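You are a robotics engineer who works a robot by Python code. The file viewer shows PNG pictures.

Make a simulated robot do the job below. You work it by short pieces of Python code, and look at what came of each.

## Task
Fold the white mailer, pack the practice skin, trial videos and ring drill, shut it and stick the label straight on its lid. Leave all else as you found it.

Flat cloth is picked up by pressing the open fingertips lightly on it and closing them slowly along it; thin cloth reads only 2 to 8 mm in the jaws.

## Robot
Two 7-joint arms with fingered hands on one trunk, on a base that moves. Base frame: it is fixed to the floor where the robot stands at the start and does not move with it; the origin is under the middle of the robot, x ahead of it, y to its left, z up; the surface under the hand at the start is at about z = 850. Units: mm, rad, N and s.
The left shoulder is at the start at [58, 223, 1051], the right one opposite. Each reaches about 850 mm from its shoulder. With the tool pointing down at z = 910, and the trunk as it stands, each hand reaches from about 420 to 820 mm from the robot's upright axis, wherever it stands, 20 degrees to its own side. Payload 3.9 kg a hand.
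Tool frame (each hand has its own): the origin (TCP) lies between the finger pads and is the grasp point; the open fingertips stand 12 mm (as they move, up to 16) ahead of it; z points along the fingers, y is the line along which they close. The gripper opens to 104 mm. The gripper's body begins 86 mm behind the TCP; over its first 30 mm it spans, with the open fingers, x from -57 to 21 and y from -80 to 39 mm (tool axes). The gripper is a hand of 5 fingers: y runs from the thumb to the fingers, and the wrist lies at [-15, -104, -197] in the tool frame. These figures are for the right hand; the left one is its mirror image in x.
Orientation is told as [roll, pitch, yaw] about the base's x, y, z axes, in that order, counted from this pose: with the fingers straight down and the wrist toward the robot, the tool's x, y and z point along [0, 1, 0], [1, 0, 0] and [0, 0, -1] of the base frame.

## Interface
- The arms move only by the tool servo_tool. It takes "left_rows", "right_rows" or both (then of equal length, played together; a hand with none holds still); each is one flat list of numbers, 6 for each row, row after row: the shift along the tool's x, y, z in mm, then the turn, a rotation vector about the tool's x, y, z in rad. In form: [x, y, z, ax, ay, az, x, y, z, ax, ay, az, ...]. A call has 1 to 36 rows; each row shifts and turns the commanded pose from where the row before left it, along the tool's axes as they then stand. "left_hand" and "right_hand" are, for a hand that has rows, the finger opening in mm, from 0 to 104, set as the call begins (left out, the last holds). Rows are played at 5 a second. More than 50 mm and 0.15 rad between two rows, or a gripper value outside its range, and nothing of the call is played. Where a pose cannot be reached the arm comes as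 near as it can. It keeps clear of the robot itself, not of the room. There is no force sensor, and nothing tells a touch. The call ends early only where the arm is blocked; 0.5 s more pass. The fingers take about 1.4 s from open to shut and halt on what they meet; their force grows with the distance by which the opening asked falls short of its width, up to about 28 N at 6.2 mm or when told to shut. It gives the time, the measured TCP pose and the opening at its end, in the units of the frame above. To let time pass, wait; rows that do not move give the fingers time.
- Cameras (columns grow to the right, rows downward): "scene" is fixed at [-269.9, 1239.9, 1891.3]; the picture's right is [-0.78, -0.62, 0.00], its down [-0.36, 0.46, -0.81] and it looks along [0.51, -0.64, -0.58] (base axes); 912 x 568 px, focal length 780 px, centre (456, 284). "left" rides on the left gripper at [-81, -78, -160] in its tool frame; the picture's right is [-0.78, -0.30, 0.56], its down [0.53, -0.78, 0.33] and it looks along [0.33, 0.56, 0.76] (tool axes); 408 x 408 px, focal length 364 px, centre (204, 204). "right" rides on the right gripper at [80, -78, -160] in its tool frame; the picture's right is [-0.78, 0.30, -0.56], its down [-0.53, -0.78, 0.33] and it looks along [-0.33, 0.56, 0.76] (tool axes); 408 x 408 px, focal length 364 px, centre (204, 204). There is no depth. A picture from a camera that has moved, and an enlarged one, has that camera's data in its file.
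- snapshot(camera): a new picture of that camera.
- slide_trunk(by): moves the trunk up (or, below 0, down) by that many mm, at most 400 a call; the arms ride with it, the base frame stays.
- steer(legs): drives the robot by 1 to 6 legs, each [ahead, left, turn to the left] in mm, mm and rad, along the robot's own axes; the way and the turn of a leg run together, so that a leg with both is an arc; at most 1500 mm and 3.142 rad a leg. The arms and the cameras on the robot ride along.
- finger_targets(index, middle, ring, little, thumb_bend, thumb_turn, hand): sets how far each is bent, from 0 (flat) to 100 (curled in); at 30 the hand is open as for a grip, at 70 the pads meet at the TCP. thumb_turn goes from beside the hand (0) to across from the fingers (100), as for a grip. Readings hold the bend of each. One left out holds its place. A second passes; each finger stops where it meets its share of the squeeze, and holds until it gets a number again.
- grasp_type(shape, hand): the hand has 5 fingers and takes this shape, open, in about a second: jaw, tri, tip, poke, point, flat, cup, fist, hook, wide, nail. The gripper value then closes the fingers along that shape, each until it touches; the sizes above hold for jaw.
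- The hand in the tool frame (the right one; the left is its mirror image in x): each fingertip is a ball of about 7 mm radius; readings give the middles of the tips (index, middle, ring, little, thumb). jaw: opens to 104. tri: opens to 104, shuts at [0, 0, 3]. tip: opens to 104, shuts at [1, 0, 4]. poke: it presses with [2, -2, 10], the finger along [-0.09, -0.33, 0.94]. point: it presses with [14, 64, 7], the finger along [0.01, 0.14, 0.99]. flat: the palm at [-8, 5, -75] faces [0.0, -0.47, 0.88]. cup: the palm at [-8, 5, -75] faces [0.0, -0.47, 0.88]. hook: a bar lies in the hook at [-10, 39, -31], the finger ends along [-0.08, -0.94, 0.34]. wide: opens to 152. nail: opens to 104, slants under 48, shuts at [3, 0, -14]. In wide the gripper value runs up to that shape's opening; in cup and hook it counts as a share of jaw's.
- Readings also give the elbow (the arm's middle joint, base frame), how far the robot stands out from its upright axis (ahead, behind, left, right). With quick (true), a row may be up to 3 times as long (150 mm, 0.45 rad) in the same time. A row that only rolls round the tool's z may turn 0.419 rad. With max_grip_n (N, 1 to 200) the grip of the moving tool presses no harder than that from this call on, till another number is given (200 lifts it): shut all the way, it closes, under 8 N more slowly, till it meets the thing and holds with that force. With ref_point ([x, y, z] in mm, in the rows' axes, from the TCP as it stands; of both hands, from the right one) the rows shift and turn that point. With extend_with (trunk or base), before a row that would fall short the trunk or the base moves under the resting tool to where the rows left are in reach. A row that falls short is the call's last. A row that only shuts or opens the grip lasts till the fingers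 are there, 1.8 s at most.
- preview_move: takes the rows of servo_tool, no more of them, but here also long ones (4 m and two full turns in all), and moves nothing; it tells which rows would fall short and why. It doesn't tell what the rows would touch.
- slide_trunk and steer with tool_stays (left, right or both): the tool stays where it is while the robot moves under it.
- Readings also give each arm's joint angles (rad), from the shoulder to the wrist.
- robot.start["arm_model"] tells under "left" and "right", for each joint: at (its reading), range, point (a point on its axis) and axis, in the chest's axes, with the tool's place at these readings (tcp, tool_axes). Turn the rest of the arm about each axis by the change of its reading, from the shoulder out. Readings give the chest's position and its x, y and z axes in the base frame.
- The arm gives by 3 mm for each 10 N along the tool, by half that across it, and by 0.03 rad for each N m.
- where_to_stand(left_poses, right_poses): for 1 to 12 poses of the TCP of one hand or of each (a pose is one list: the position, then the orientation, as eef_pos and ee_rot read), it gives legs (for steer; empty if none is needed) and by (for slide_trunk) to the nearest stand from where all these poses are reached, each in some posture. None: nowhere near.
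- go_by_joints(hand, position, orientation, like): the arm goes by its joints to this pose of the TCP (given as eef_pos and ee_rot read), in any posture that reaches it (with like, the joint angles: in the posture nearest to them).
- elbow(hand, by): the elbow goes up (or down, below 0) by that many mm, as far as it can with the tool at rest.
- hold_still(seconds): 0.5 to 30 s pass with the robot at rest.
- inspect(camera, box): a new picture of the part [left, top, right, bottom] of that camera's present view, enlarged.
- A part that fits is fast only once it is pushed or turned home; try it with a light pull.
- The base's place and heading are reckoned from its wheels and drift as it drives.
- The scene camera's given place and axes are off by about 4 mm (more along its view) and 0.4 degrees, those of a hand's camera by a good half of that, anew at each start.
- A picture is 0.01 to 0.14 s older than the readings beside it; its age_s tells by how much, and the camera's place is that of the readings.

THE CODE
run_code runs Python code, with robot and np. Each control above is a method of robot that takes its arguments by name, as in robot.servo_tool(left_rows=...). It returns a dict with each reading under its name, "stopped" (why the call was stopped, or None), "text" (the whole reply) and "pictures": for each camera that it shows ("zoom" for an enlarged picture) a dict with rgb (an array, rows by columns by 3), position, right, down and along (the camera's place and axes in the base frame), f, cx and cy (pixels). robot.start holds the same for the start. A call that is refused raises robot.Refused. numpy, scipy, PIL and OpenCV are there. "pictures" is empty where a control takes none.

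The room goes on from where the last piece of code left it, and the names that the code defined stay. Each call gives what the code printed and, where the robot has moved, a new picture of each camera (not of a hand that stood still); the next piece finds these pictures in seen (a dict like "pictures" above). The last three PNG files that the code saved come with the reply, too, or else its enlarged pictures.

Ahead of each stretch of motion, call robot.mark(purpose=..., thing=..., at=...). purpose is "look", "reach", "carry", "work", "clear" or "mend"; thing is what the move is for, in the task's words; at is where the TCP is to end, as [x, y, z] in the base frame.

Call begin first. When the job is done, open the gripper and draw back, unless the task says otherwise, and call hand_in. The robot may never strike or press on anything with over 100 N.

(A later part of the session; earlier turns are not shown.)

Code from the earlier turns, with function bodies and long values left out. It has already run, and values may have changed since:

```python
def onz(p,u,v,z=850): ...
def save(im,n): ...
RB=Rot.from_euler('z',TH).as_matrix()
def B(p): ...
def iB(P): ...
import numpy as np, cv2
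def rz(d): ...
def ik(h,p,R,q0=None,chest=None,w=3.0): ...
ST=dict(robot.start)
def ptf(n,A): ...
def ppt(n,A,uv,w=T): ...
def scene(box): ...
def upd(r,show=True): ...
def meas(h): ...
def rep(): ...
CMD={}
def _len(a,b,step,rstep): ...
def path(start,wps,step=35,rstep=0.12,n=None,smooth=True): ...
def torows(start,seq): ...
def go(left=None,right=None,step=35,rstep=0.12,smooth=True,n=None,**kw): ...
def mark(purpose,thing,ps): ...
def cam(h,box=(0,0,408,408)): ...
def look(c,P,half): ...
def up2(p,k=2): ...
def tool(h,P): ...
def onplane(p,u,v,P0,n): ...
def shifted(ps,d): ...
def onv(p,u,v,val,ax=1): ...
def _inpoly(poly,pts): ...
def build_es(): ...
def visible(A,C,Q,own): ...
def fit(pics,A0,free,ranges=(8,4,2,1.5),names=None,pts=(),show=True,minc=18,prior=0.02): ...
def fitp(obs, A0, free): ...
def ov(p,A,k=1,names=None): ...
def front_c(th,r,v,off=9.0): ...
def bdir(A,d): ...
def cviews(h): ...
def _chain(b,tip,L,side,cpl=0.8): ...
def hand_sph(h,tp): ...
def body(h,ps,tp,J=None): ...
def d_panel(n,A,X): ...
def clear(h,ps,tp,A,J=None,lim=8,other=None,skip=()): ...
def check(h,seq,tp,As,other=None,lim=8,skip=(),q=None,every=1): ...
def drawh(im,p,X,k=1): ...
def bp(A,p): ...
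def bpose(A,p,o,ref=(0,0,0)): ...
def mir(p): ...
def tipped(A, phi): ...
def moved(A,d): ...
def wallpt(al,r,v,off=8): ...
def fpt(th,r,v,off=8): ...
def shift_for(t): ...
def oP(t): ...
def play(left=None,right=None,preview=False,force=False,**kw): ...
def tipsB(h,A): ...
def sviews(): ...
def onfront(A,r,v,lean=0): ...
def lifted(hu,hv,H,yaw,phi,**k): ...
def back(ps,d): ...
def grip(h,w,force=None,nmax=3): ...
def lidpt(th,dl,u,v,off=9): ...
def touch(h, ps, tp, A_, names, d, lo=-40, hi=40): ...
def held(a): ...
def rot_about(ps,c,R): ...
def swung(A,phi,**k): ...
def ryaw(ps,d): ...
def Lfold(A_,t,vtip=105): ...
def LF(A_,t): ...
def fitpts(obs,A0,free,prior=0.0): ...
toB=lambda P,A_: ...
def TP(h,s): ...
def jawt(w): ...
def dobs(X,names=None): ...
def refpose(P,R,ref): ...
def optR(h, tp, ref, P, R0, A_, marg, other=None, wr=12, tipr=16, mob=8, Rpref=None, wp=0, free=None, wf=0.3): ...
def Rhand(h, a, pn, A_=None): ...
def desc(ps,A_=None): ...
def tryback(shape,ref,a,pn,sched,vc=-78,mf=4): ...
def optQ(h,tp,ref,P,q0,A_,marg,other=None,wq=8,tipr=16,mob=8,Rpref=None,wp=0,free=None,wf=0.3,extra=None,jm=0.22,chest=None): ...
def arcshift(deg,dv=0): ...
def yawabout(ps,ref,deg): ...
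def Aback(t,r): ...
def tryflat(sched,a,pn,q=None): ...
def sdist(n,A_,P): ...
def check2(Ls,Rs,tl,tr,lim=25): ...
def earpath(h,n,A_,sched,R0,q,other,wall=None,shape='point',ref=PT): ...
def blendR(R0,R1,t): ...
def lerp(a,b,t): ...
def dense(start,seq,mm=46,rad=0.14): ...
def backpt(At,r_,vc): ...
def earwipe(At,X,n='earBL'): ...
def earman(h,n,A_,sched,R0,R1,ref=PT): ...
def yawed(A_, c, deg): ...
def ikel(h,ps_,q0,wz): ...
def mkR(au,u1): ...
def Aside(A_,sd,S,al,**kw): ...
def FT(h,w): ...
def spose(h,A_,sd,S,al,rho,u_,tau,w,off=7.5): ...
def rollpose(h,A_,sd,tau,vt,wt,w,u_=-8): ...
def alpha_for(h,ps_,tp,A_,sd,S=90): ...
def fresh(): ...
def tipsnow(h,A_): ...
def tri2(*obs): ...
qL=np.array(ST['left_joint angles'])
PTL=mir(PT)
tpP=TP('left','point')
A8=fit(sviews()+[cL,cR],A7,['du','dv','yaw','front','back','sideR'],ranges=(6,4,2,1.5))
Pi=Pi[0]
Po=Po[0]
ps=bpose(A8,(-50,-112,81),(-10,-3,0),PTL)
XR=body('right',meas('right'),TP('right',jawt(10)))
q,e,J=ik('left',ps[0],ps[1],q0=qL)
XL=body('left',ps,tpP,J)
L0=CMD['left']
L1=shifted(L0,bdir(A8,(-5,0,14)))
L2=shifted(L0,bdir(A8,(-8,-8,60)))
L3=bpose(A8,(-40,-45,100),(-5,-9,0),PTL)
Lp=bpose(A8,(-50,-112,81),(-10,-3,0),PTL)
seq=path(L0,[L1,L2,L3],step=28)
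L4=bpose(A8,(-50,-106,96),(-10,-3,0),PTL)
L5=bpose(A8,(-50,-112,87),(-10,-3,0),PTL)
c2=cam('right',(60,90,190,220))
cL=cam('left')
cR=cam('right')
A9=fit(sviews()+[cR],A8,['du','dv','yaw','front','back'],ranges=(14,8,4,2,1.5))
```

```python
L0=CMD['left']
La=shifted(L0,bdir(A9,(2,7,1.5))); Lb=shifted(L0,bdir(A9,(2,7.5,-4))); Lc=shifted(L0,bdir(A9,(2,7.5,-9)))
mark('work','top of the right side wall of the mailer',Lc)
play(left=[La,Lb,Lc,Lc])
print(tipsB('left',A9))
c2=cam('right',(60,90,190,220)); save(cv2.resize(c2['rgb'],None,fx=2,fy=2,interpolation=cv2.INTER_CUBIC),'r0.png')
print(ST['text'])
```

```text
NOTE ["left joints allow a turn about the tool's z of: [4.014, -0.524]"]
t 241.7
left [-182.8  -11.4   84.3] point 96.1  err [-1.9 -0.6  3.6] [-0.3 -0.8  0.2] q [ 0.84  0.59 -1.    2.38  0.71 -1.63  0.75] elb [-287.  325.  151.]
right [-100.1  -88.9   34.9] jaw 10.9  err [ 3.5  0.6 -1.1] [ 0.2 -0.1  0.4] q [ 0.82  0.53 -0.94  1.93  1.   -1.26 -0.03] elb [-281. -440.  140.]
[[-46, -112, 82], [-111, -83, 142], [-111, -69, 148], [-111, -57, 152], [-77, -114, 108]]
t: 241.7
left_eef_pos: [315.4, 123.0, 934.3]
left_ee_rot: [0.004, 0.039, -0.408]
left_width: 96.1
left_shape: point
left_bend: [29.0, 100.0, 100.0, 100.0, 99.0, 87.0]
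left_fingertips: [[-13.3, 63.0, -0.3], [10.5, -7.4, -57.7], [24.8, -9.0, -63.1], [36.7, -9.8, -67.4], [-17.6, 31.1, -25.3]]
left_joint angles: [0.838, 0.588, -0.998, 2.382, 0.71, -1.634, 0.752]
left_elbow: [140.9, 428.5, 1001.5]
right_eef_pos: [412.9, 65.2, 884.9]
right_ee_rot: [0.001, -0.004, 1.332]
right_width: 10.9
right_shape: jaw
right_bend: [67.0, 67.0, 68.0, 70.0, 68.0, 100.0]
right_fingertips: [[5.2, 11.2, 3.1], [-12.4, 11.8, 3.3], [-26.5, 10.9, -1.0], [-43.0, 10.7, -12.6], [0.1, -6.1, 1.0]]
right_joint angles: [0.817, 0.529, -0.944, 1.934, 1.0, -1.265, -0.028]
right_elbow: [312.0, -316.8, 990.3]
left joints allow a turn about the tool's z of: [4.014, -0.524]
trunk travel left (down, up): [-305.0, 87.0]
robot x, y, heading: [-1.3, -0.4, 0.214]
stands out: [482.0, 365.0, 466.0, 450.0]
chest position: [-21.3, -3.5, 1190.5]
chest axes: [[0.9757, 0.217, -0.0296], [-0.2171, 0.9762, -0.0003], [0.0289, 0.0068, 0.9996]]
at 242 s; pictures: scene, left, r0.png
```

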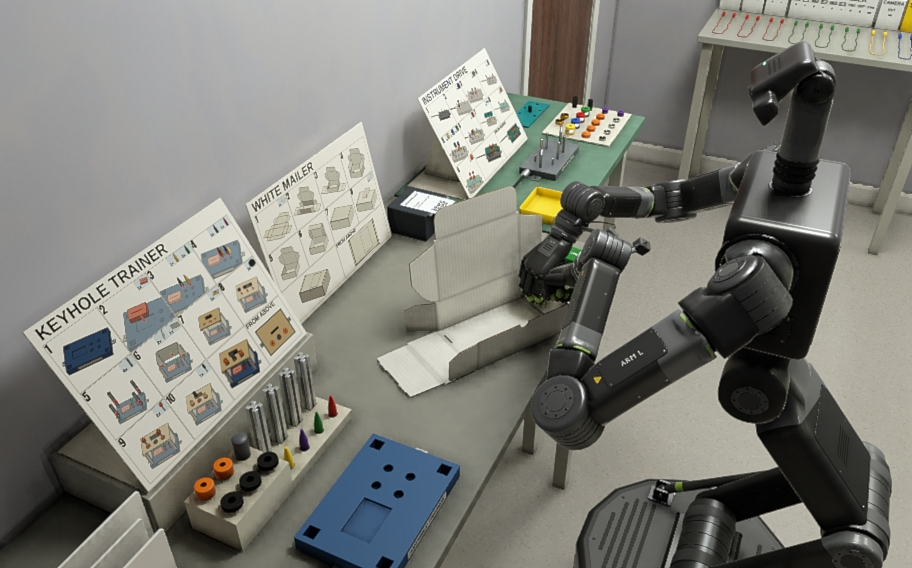

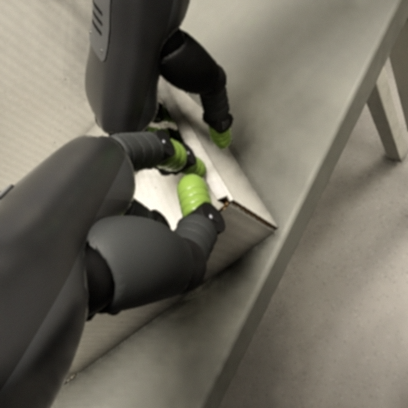

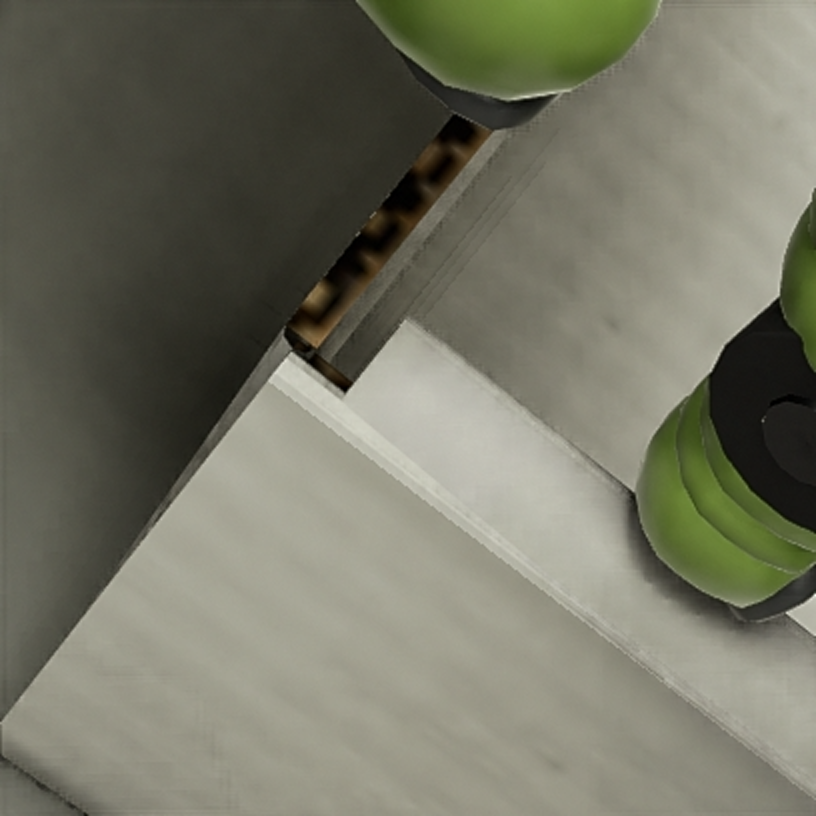

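```python
c1=cam('left',(195,165,263,233)); save(cv2.resize(c1['rgb'],None,fx=2,fy=2,interpolation=cv2.INTER_CUBIC),'l0.png')
c2=cam('right',(85,125,153,193)); save(cv2.resize(c2['rgb'],None,fx=2,fy=2,interpolation=cv2.INTER_CUBIC),'r0.png')
```

```text
at 242 s; pictures: l0.png, r0.png
```

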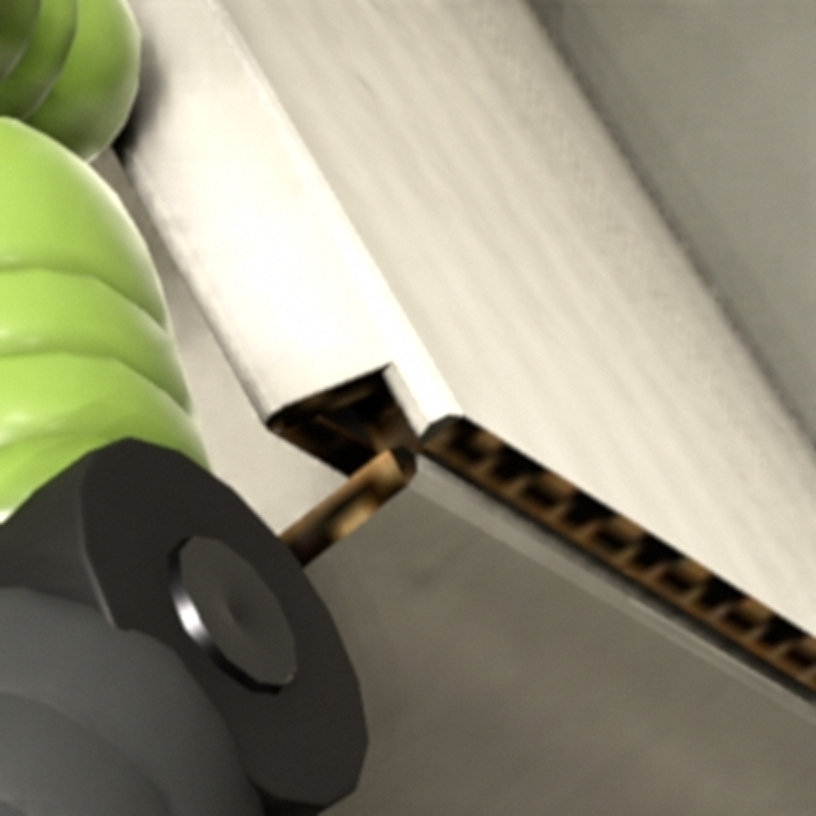

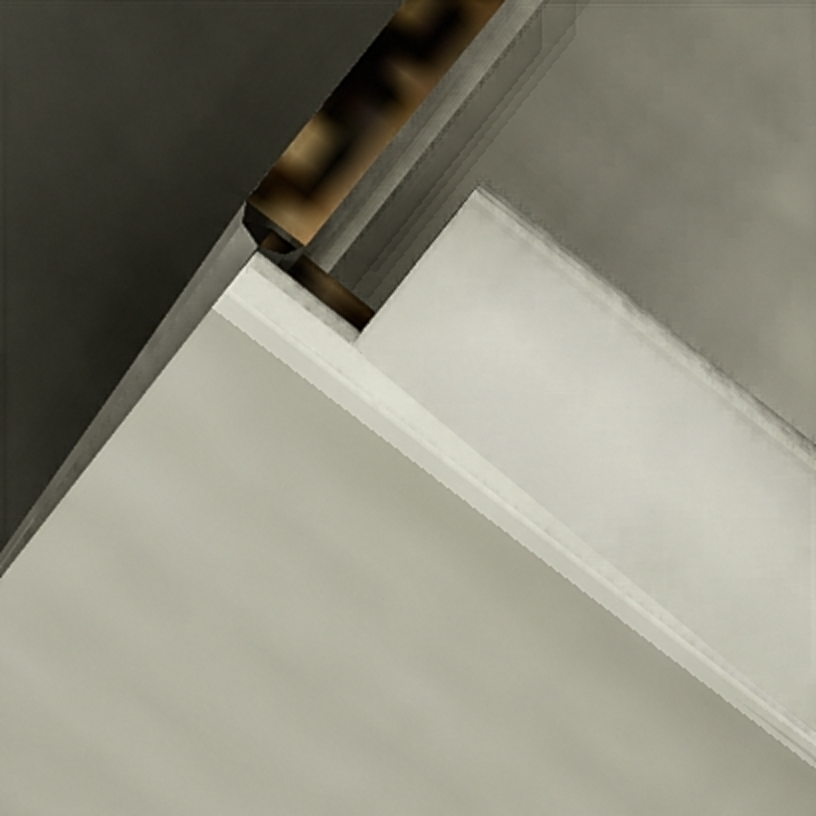

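```python
Pi=tri2((c1,(275/2,412/2)),(c2,(475/2,190/2))); Po=tri2((c1,(390/2,364/2)),(c2,(357/2,344/2)))
Pf=tri2((c1,(392/2,449/2)),(c2,(304/2,245/2)))
for P in (Pi,Po,Pf): print(np.round(toB(P[0],A9),1),P[1])
```

```text
[ -68.4 -112.8   77.4] [0.4, 0.4]
[ -68.2 -118.1   74.1] [0.4, 0.4]
[ -71.5 -115.7   73.1] [0.4, 0.4]
at 242 s; pictures: none, as the robot has not moved
```

```python
L0=CMD['left']; R0=CMD['right']
Ld=shifted(L0,bdir(A9,(0,0,-6))); Rd=shifted(R0,(0,0,-6))
mark('work','top of the right side wall of the mailer',Ld)
play(left=[lerp(L0,Ld,.5),Ld,Ld],right=[lerp(R0,Rd,.5),Rd,Rd])
print(tipsB('left',A9),tipsB('right',A9))
c1=cam('left',(195,165,263,233)); save(cv2.resize(c1['rgb'],None,fx=2,fy=2,interpolation=cv2.INTER_CUBIC),'l0.png')
c2=cam('right',(85,120,153,188)); save(cv2.resize(c2['rgb'],None,fx=2,fy=2,interpolation=cv2.INTER_CUBIC),'r0.png')
```

```text
NOTE ["left joints allow a turn about the tool's z of: [4.014, -0.524]", "right joints allow a turn about the tool's z of: [1.396, -3.142]"]
t 242.8
left [-181.9  -13.    82.1] point 0.0  err [-1.  -2.2  7.4] [-1.  -1.6 -0. ] q [ 0.83  0.59 -1.    2.38  0.69 -1.61  0.75] elb [-292.  329.  151.]
right [-102.5  -88.6   33.8] jaw 10.9  err [1.1 0.8 3.8] [ 0.4 -0.3  0.3] q [ 0.81  0.53 -0.94  1.93  1.   -1.25 -0.03] elb [-286. -439.  140.]
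[[-42, -115, 82], [-111, -84, 140], [-111, -69, 145], [-111, -57, 150], [-76, -115, 107]] [[-5, -108, 31], [13, -106, 31], [27, -106, 35], [43, -105, 47], [2, -125, 33]]
at 243 s; pictures: scene, left, l0.png, r0.png
```

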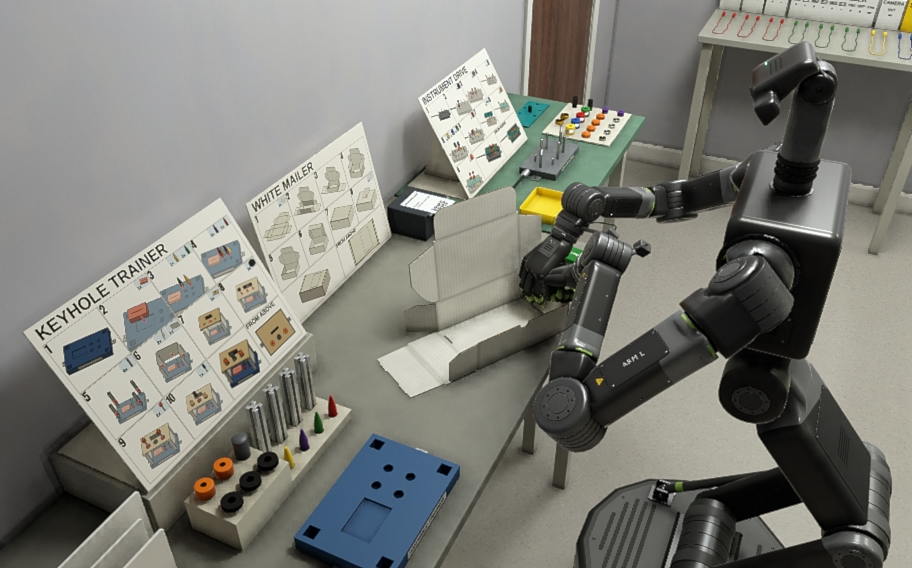

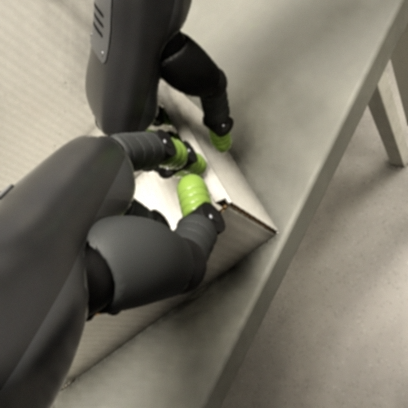

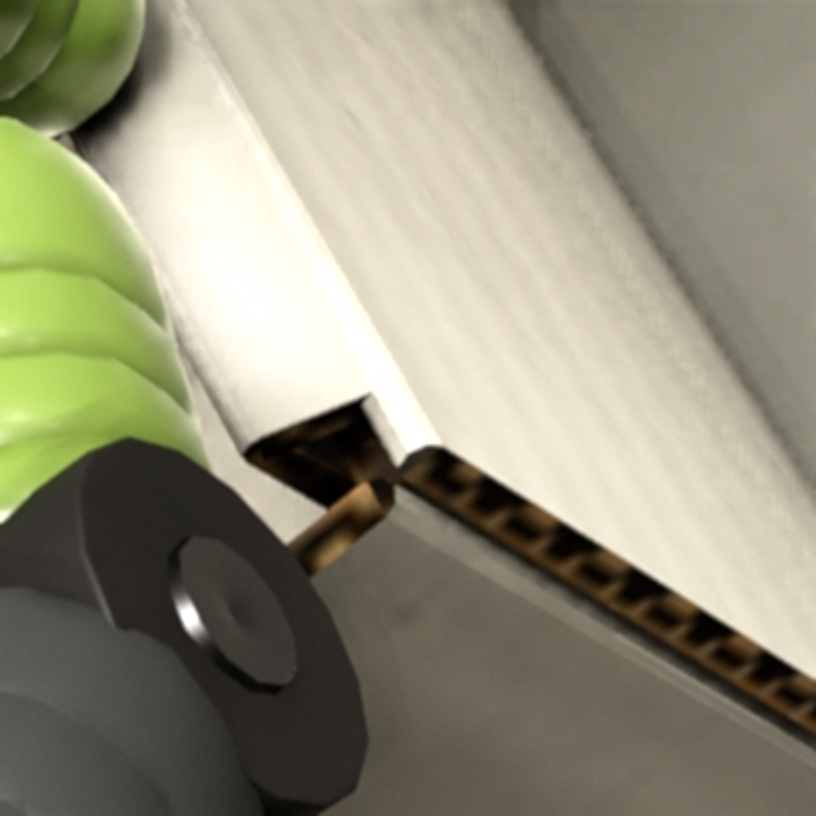

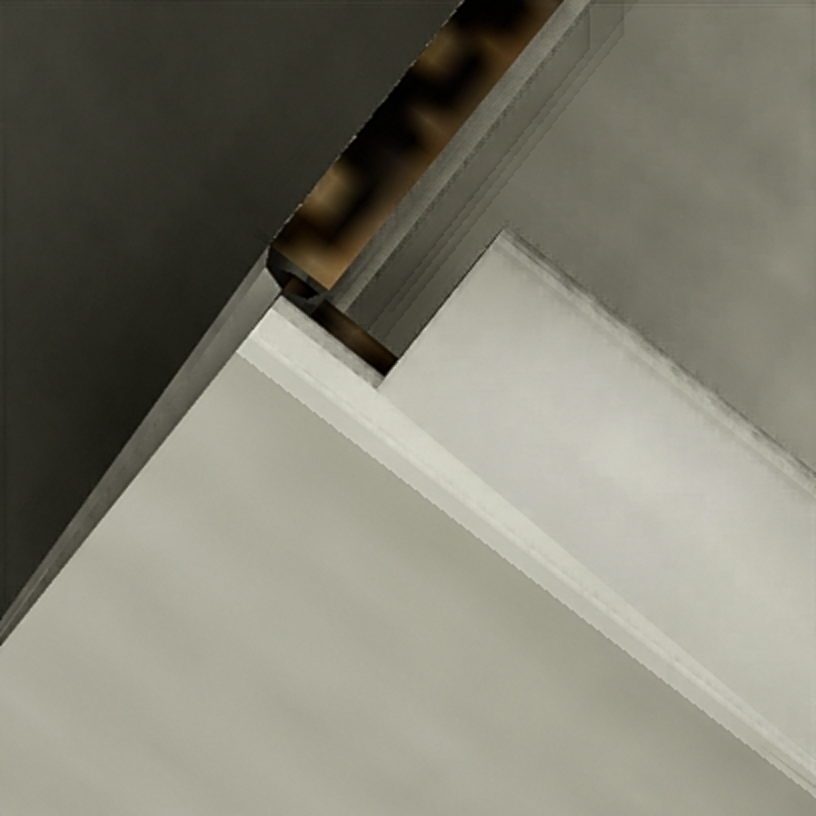

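```python
cR=cam('right'); save(cv2.resize(cR['rgb'],None,fx=2,fy=2,interpolation=cv2.INTER_CUBIC),'r0.png')
c3=cam('right',(262,72,330,140)); save(cv2.resize(c3['rgb'],None,fx=2,fy=2,interpolation=cv2.INTER_CUBIC),'r1.png')
A10=fit(sviews()+[cR],A9,['du','dv','yaw','front','back'],ranges=(6,4,2,1.5))
s=scene((395,320,515,395)); save(s['rgb'],'s0.png')
```

```text
{'du': -42.6, 'dv': 14.0, 'yaw': -30.8, 'front': 87.3, 'back': 83.9} n 492 inl 441 med 0.35
at 243 s; pictures: r0.png, r1.png, s0.png
```

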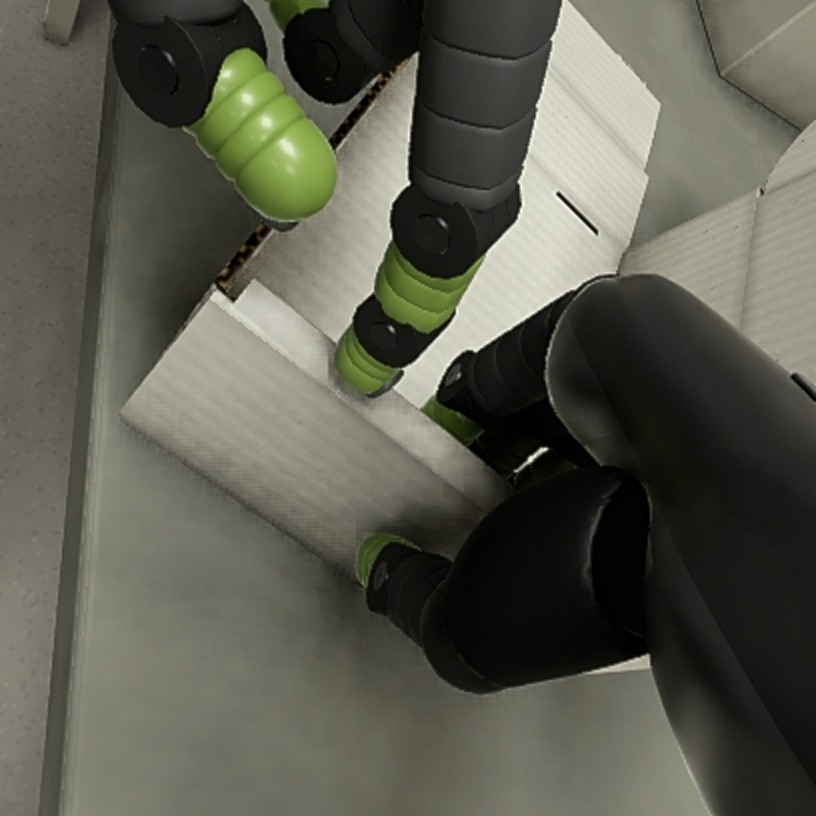

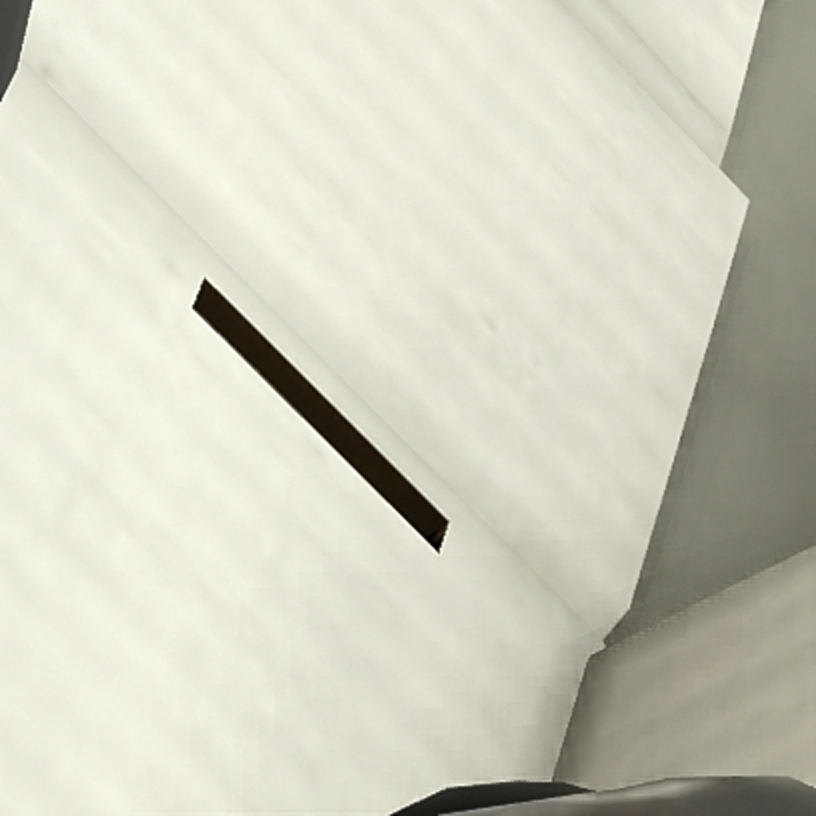

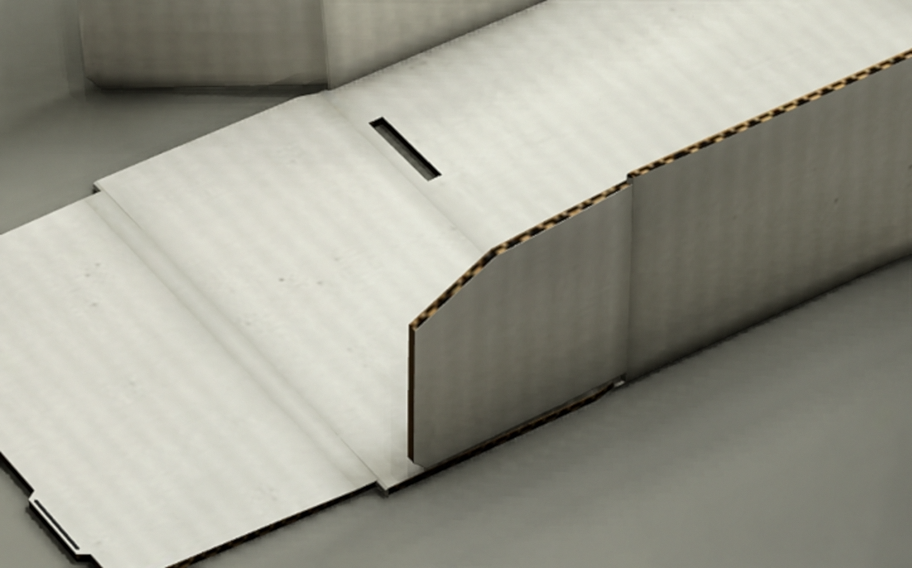

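```python
for xy in ((205,278),(192,307),(449,521),(439,553),(603,643),(590,655),(630,608)):
    print(np.round(toB(iB(onz(c3,xy[0]/2,xy[1]/2,852.6)),A10),1))
s=scene((374,358,422,398)); save(s['rgb'],'s0.png')
s2=scene((432,328,462,350)); save(s2['rgb'],'s1.png')
print(s['rgb'].shape,s2['rgb'].shape)
```

```text
[ 22.6 107.7   2.6]
[ 22.6 103.4   2.6]
[ 52.2 107.7   2.6]
[ 52.3 103.2   2.6]
[ 70.7 111.    2.6]
[ 69.7 108.3   2.6]
[ 72.3 117.9   2.6]
(568, 912, 3) (568, 912, 3)
at 243 s; pictures: s0.png, s1.png
```

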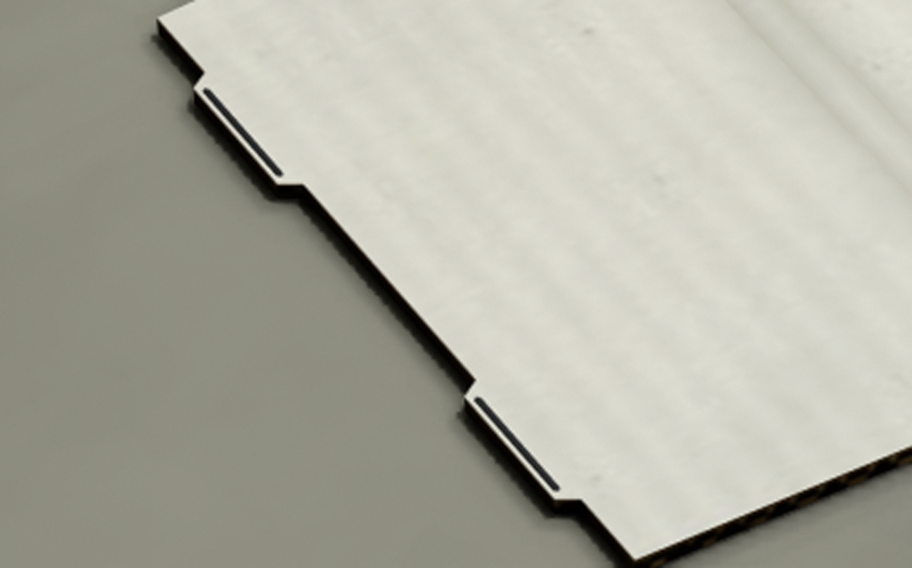

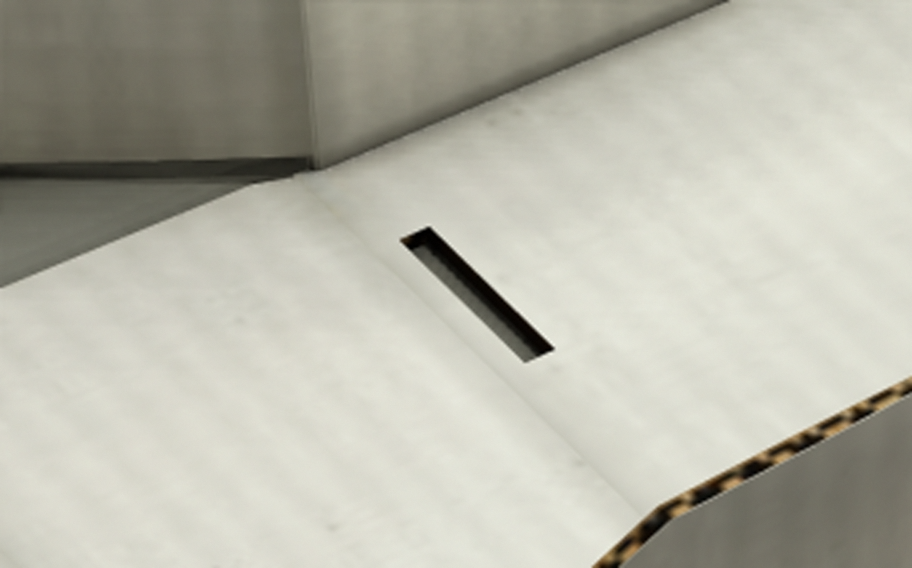

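```python
mark('work','right inner wall of the mailer',CMD['right'])
play(right=[CMD['right']]*3,right_hand=0,max_grip_n=6)
print(tipsB('left',A9),tipsB('right',A9))
c1=cam('left',(195,165,263,233)); save(cv2.resize(c1['rgb'],None,fx=2,fy=2,interpolation=cv2.INTER_CUBIC),'l0.png')
c2=cam('right',(85,115,153,183)); save(cv2.resize(c2['rgb'],None,fx=2,fy=2,interpolation=cv2.INTER_CUBIC),'r0.png')
```

```text
NOTE ["right joints allow a turn about the tool's z of: [1.396, -3.142]"]
t 243.9
left [-181.   -11.6   81.6] point 0.0  err [-0.1 -0.8  6.9] [-1.2 -1.8 -0.2] q [ 0.83  0.59 -1.    2.38  0.69 -1.6   0.75] elb [-293.  328.  151.]
right [-101.2  -88.6   33.2] jaw 11.6  err [2.3 0.8 3.2] [ 0.4 -0.3  0.2] q [ 0.81  0.53 -0.95  1.93  0.99 -1.25 -0.03] elb [-283. -436.  140.]
[[-43, -113, 81], [-111, -82, 139], [-111, -67, 145], [-111, -56, 149], [-76, -113, 106]] [[-4, -107, 31], [12, -107, 31], [30, -106, 34], [44, -104, 45], [3, -126, 31]]
at 244 s; pictures: scene, l0.png, r0.png
```

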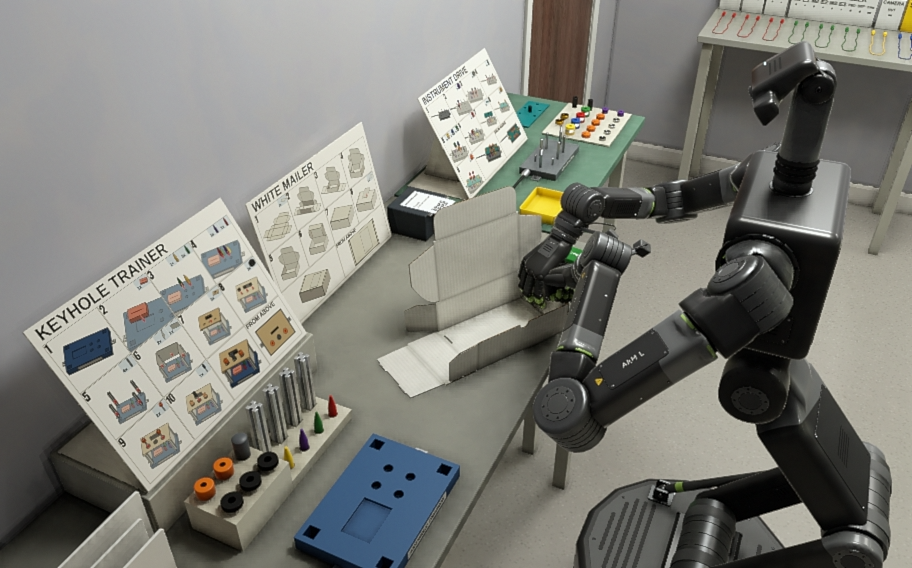

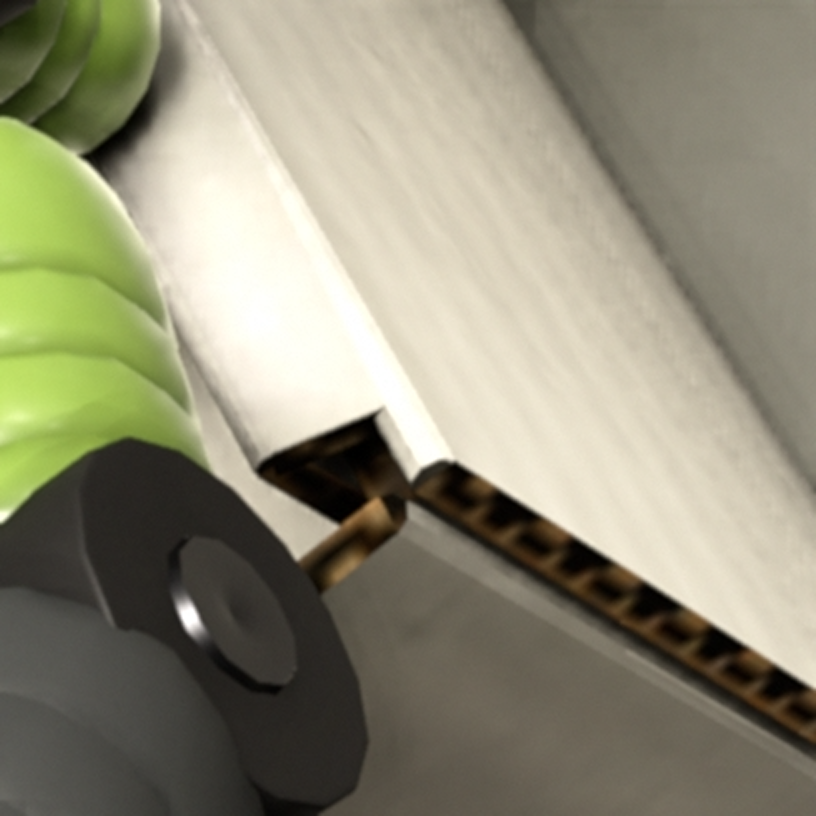

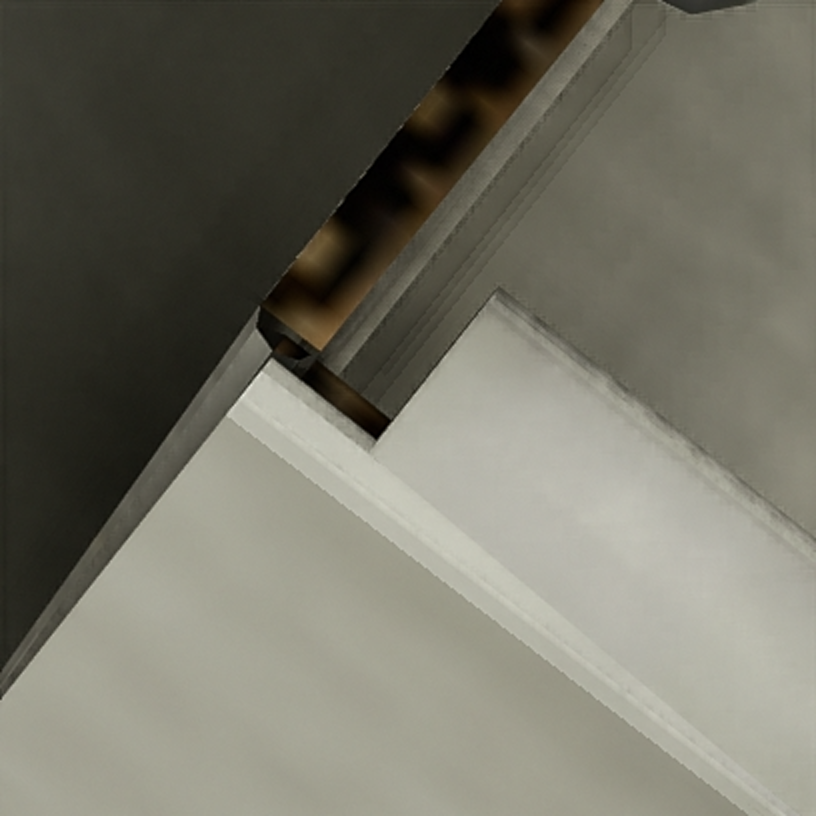

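```python
L0=CMD['left']
Ld=shifted(L0,bdir(A9,(-2,1,-5)))
mark('work','top of the right side wall of the mailer',Ld)
play(left=[Ld,Ld])
print(tipsB('left',A9),tipsB('right',A9))
c1=cam('left',(195,165,263,233)); save(cv2.resize(c1['rgb'],None,fx=2,fy=2,interpolation=cv2.INTER_CUBIC),'l0.png')
c2=cam('right',(85,115,153,183)); save(cv2.resize(c2['rgb'],None,fx=2,fy=2,interpolation=cv2.INTER_CUBIC),'r0.png')
```

```text
NOTE ["left joints allow a turn about the tool's z of: [4.014, -0.524]"]
t 244.8
left [-180.2  -12.4   80.4] point 0.0  err [ 2.  -3.4 10.7] [-1.9 -2.2 -0.3] q [ 0.81  0.61 -1.    2.39  0.68 -1.58  0.74] elb [-296.  333.  149.]
right [-102.2  -88.8   32.3] jaw 11.0  err [1.4 0.6 2.3] [ 0.4 -0.3  0.3] q [ 0.81  0.53 -0.95  1.93  0.99 -1.25 -0.03] elb [-286. -436.  140.]
[[-41, -113, 81], [-110, -82, 138], [-111, -67, 143], [-110, -55, 148], [-75, -113, 106]] [[-5, -106, 29], [12, -106, 30], [29, -107, 33], [44, -104, 44], [2, -128, 31]]
at 245 s; pictures: scene, l0.png, r0.png
```

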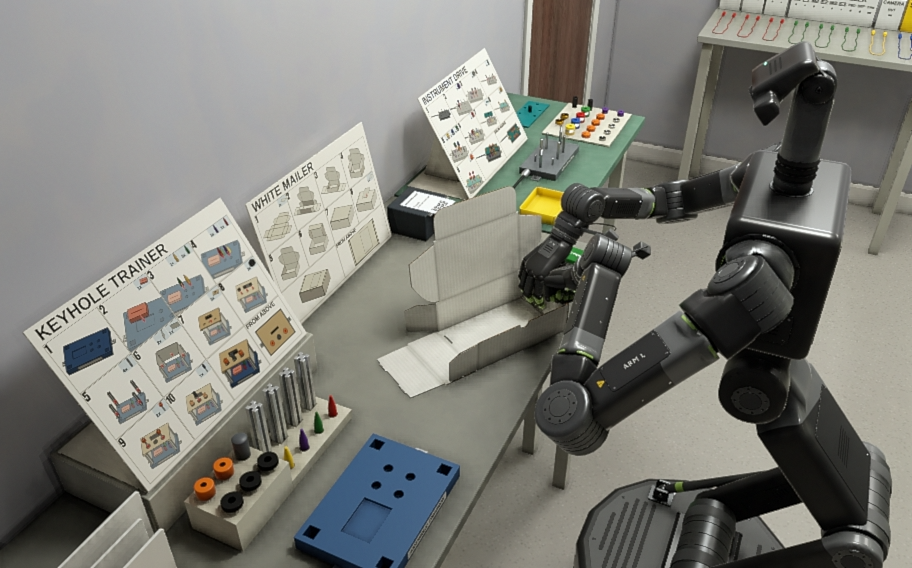

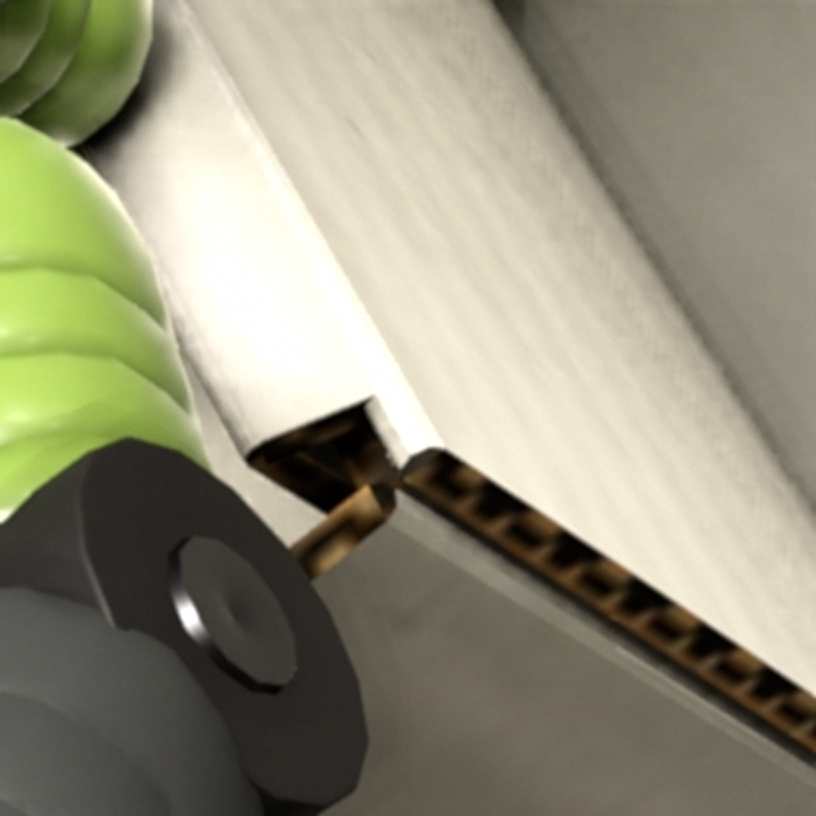

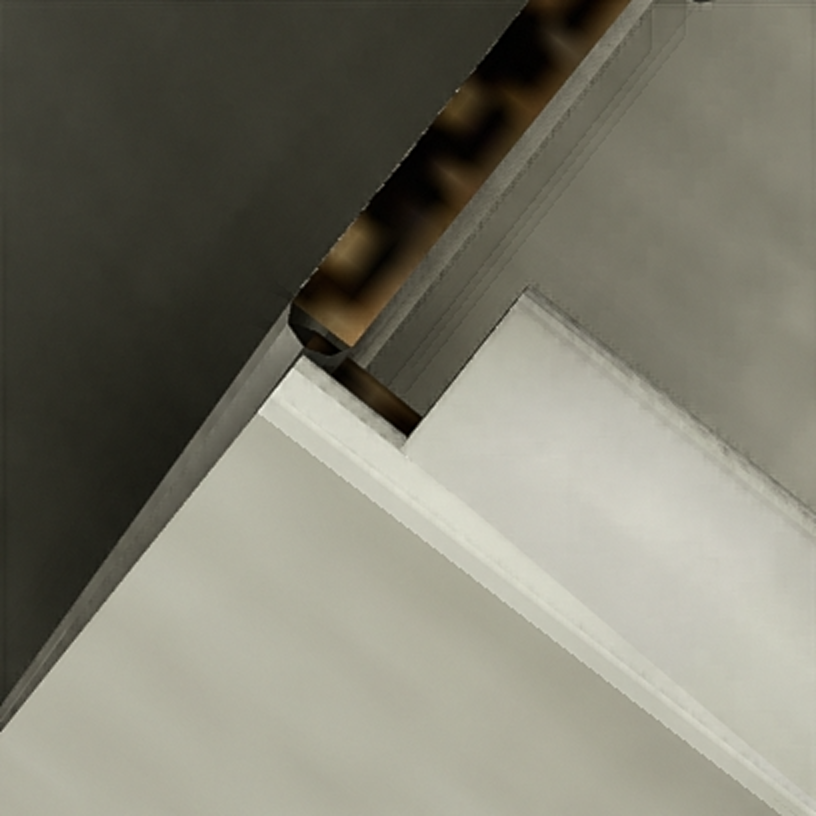

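```python
L0=CMD['left']; R0=CMD['right']
Lu1=shifted(L0,bdir(A9,(1,-1,7))); Lu2=shifted(L0,bdir(A9,(1,2,18))); Lu3=shifted(L0,bdir(A9,(0,22,32)))
Ru=shifted(R0,(0,0,2))
mark('clear','right side wall of the mailer',Lu3)
play(left=[L0,Lu1,Lu2,Lu3],right=[Ru]*4,right_hand=44,max_grip_n=200)
print(tipsB('left',A9),tipsB('right',A9))
c1=cam('left',(170,120,320,270)); save(cv2.resize(c1['rgb'],None,fx=2,fy=2,interpolation=cv2.INTER_CUBIC),'l0.png')
```

```text
NOTE ["left joints allow a turn about the tool's z of: [4.014, -1.745]", "right joints allow a turn about the tool's z of: [1.396, -3.142]"]
t 246.1
left [-170.8    9.2  100.5] point 96.1  err [ 0.1 -0.8 -1.2] [ 0.1 -0.1 -0. ] q [ 0.87  0.64 -0.93  2.37  0.82 -1.63  0.7 ] elb [-287.  343.  167.]
right [-101.7  -89.1   32.2] jaw 45.5  err [1.9 0.3 0.2] [ 0.2 -0.   0.4] q [ 0.81  0.53 -0.95  1.94  1.   -1.26 -0.03] elb [-285. -438.  139.]
[[-51, -88, 95], [-111, -59, 159], [-111, -45, 164], [-110, -33, 168], [-77, -90, 124]] [[-6, -85, 30], [11, -86, 29], [28, -88, 33], [43, -84, 44], [5, -148, 29]]
at 246 s; pictures: scene, right, left, l0.png
```

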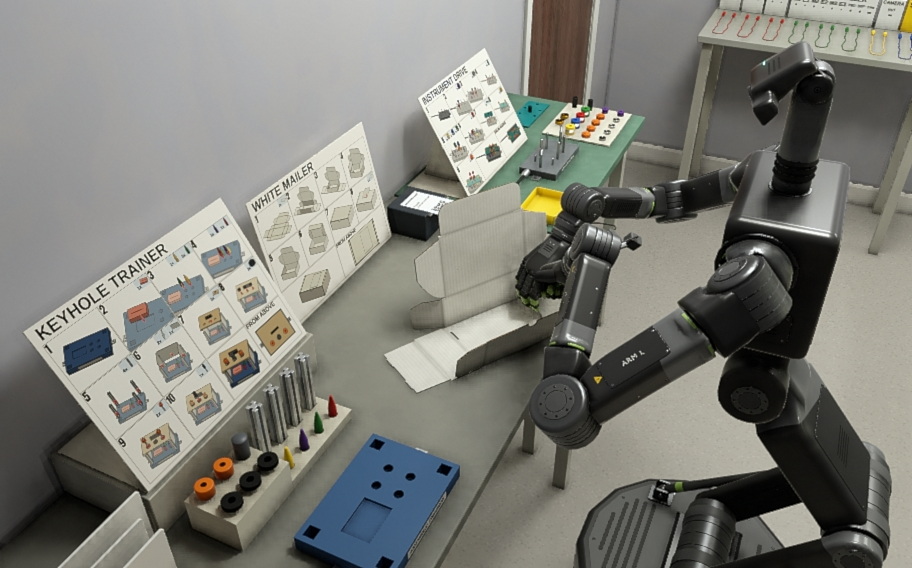

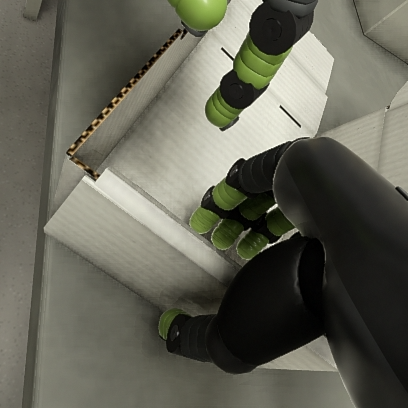

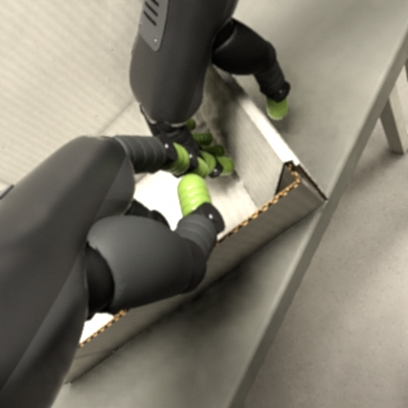

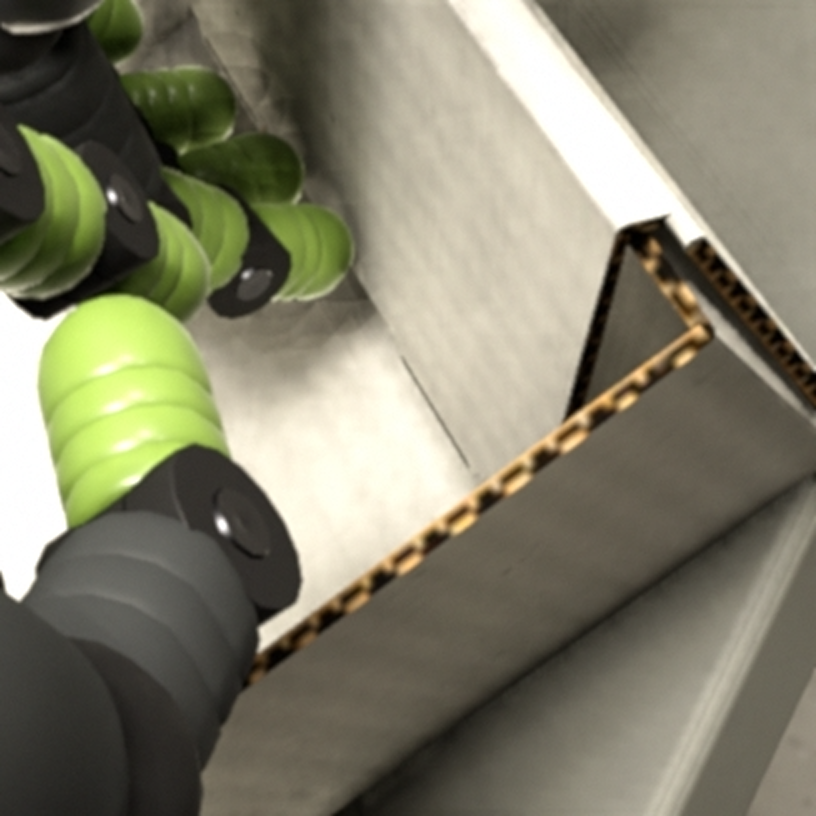

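```python
cL=cam('left'); cR=cam('right')
A10=fit(sviews()+[cR],dict(A9,yaw=-26,du=-52,front=80),['du','dv','yaw','front','back','earBL'],ranges=(14,8,4,2,1.5))
s=scene((380,322,500,397)); save(s['rgb'],'s0.png')
def rect(p,A_,u0,u1,v0,v1,w,k=6):
    us=np.arange(u1,u0,-1/k); vs=np.arange(v1,v0,-1/k)
    U,V=np.meshgrid(us,vs,indexing='ij')
    P=np.stack([U,V,np.full_like(U,w)],-1).reshape(-1,3)
    Pw=P@rz(A_['yaw']).T+[A_['du'],A_['dv'],0]
    Pb=np.array([B(x) for x in Pw[[0]]])[0]; 
    Pb=(Pw-Pw[0])@RB.T+Pb
    d=Pb-p['position']; x=d@p['right']/(d@p['along'])*p['f']+p['cx']; y=d@p['down']/(d@p['along'])*p['f']+p['cy']
    return cv2.remap(p['rgb'],x.reshape(U.shape).astype(np.float32)-.5,y.reshape(U.shape).astype(np.float32)-.5,cv2.INTER_CUBIC)
im=rect(s,A10,-85,85,95,275,3,k=6)
g=im.astype(float); g=np.clip((g-150)*2.8,0,255).astype(np.uint8)
for v in range(100,275,10):
    x=int((275-v)*6); cv2.line(g,(x,0),(x,15),(255,0,0),1); cv2.putText(g,str(v),(x-14,30),0,0.4,(255,0,0),1)
save(g,'o.png')
```

```text
{'du': -49.2, 'dv': -2.8, 'yaw': -31.2, 'front': 80.0, 'back': 82.1, 'earBL': -29.6} n 511 inl 489 med 0.24
at 246 s; pictures: s0.png, o.png
```

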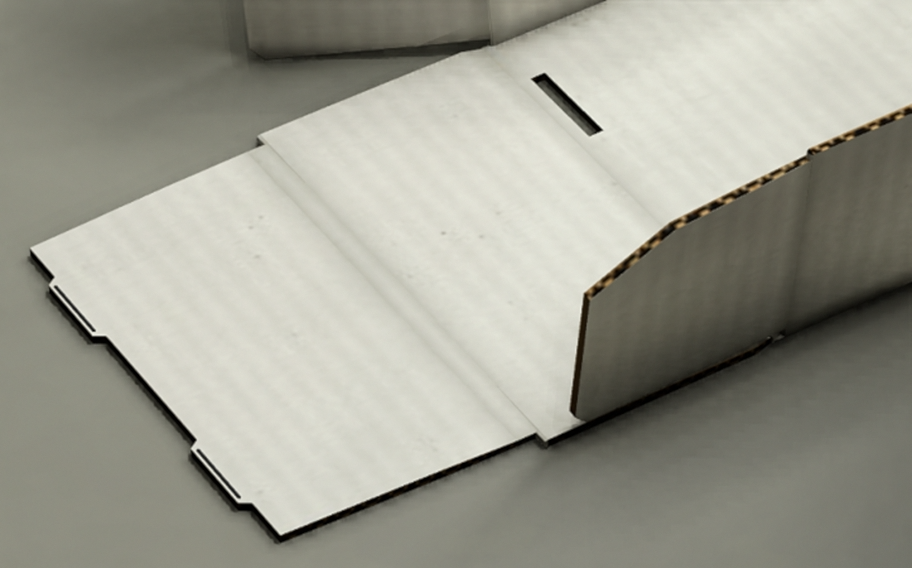

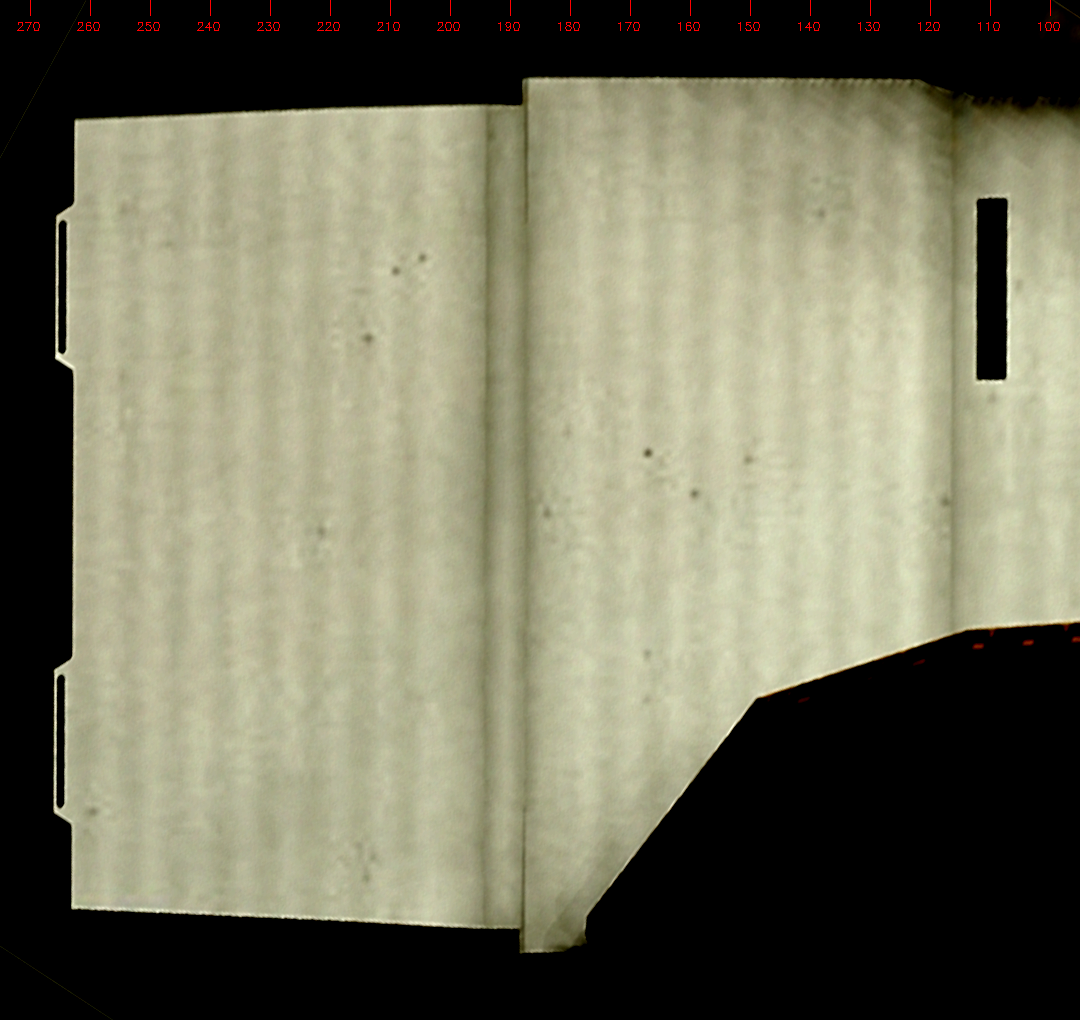

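```python
M=ptf('front',A10); print(M if not isinstance(M,tuple) else [np.round(m,2) for m in M])
def onpanel(p,xy,n,A_,w):
    o=ppt(n,A_,(0,0),w); eu=ppt(n,A_,(1,0),w)-o; ev=ppt(n,A_,(0,1),w)-o
    C=iB(p['position']); d=p['along']+p['right']*(xy[0]-p['cx'])/p['f']+p['down']*(xy[1]-p['cy'])/p['f']; d=RB.T@d
    t=np.linalg.solve(np.c_[eu,ev,-d],C-o); return t[:2]
for xy in ((910,113),(813,156),(809,160),(674,226),(590,298),(578,412),(586,421),(770,340)):
    print(xy,np.round(onpanel(s,xy,'front',A10,-0.2),1))
s2=scene((450,330,500,385)); save(s2['rgb'],'s1.png')
```

```text
[array([[ 0.15,  0.52,  0.84],
       [-0.09,  0.86, -0.51],
       [-0.98,  0.  ,  0.17]]), array([-100.41,   28.18,  -68.75])]
(910, 113) [-142.8   83.5]
(813, 156) [-142.3  113.8]
(809, 160) [-141.4  114.9]
(674, 226) [-138.2  156. ]
(590, 298) [-123.4  179.6]
(578, 412) [-77.2 178.1]
(586, 421) [-71.7 175. ]
(770, 340) [-71.2 117.1]
at 246 s; pictures: s1.png
```

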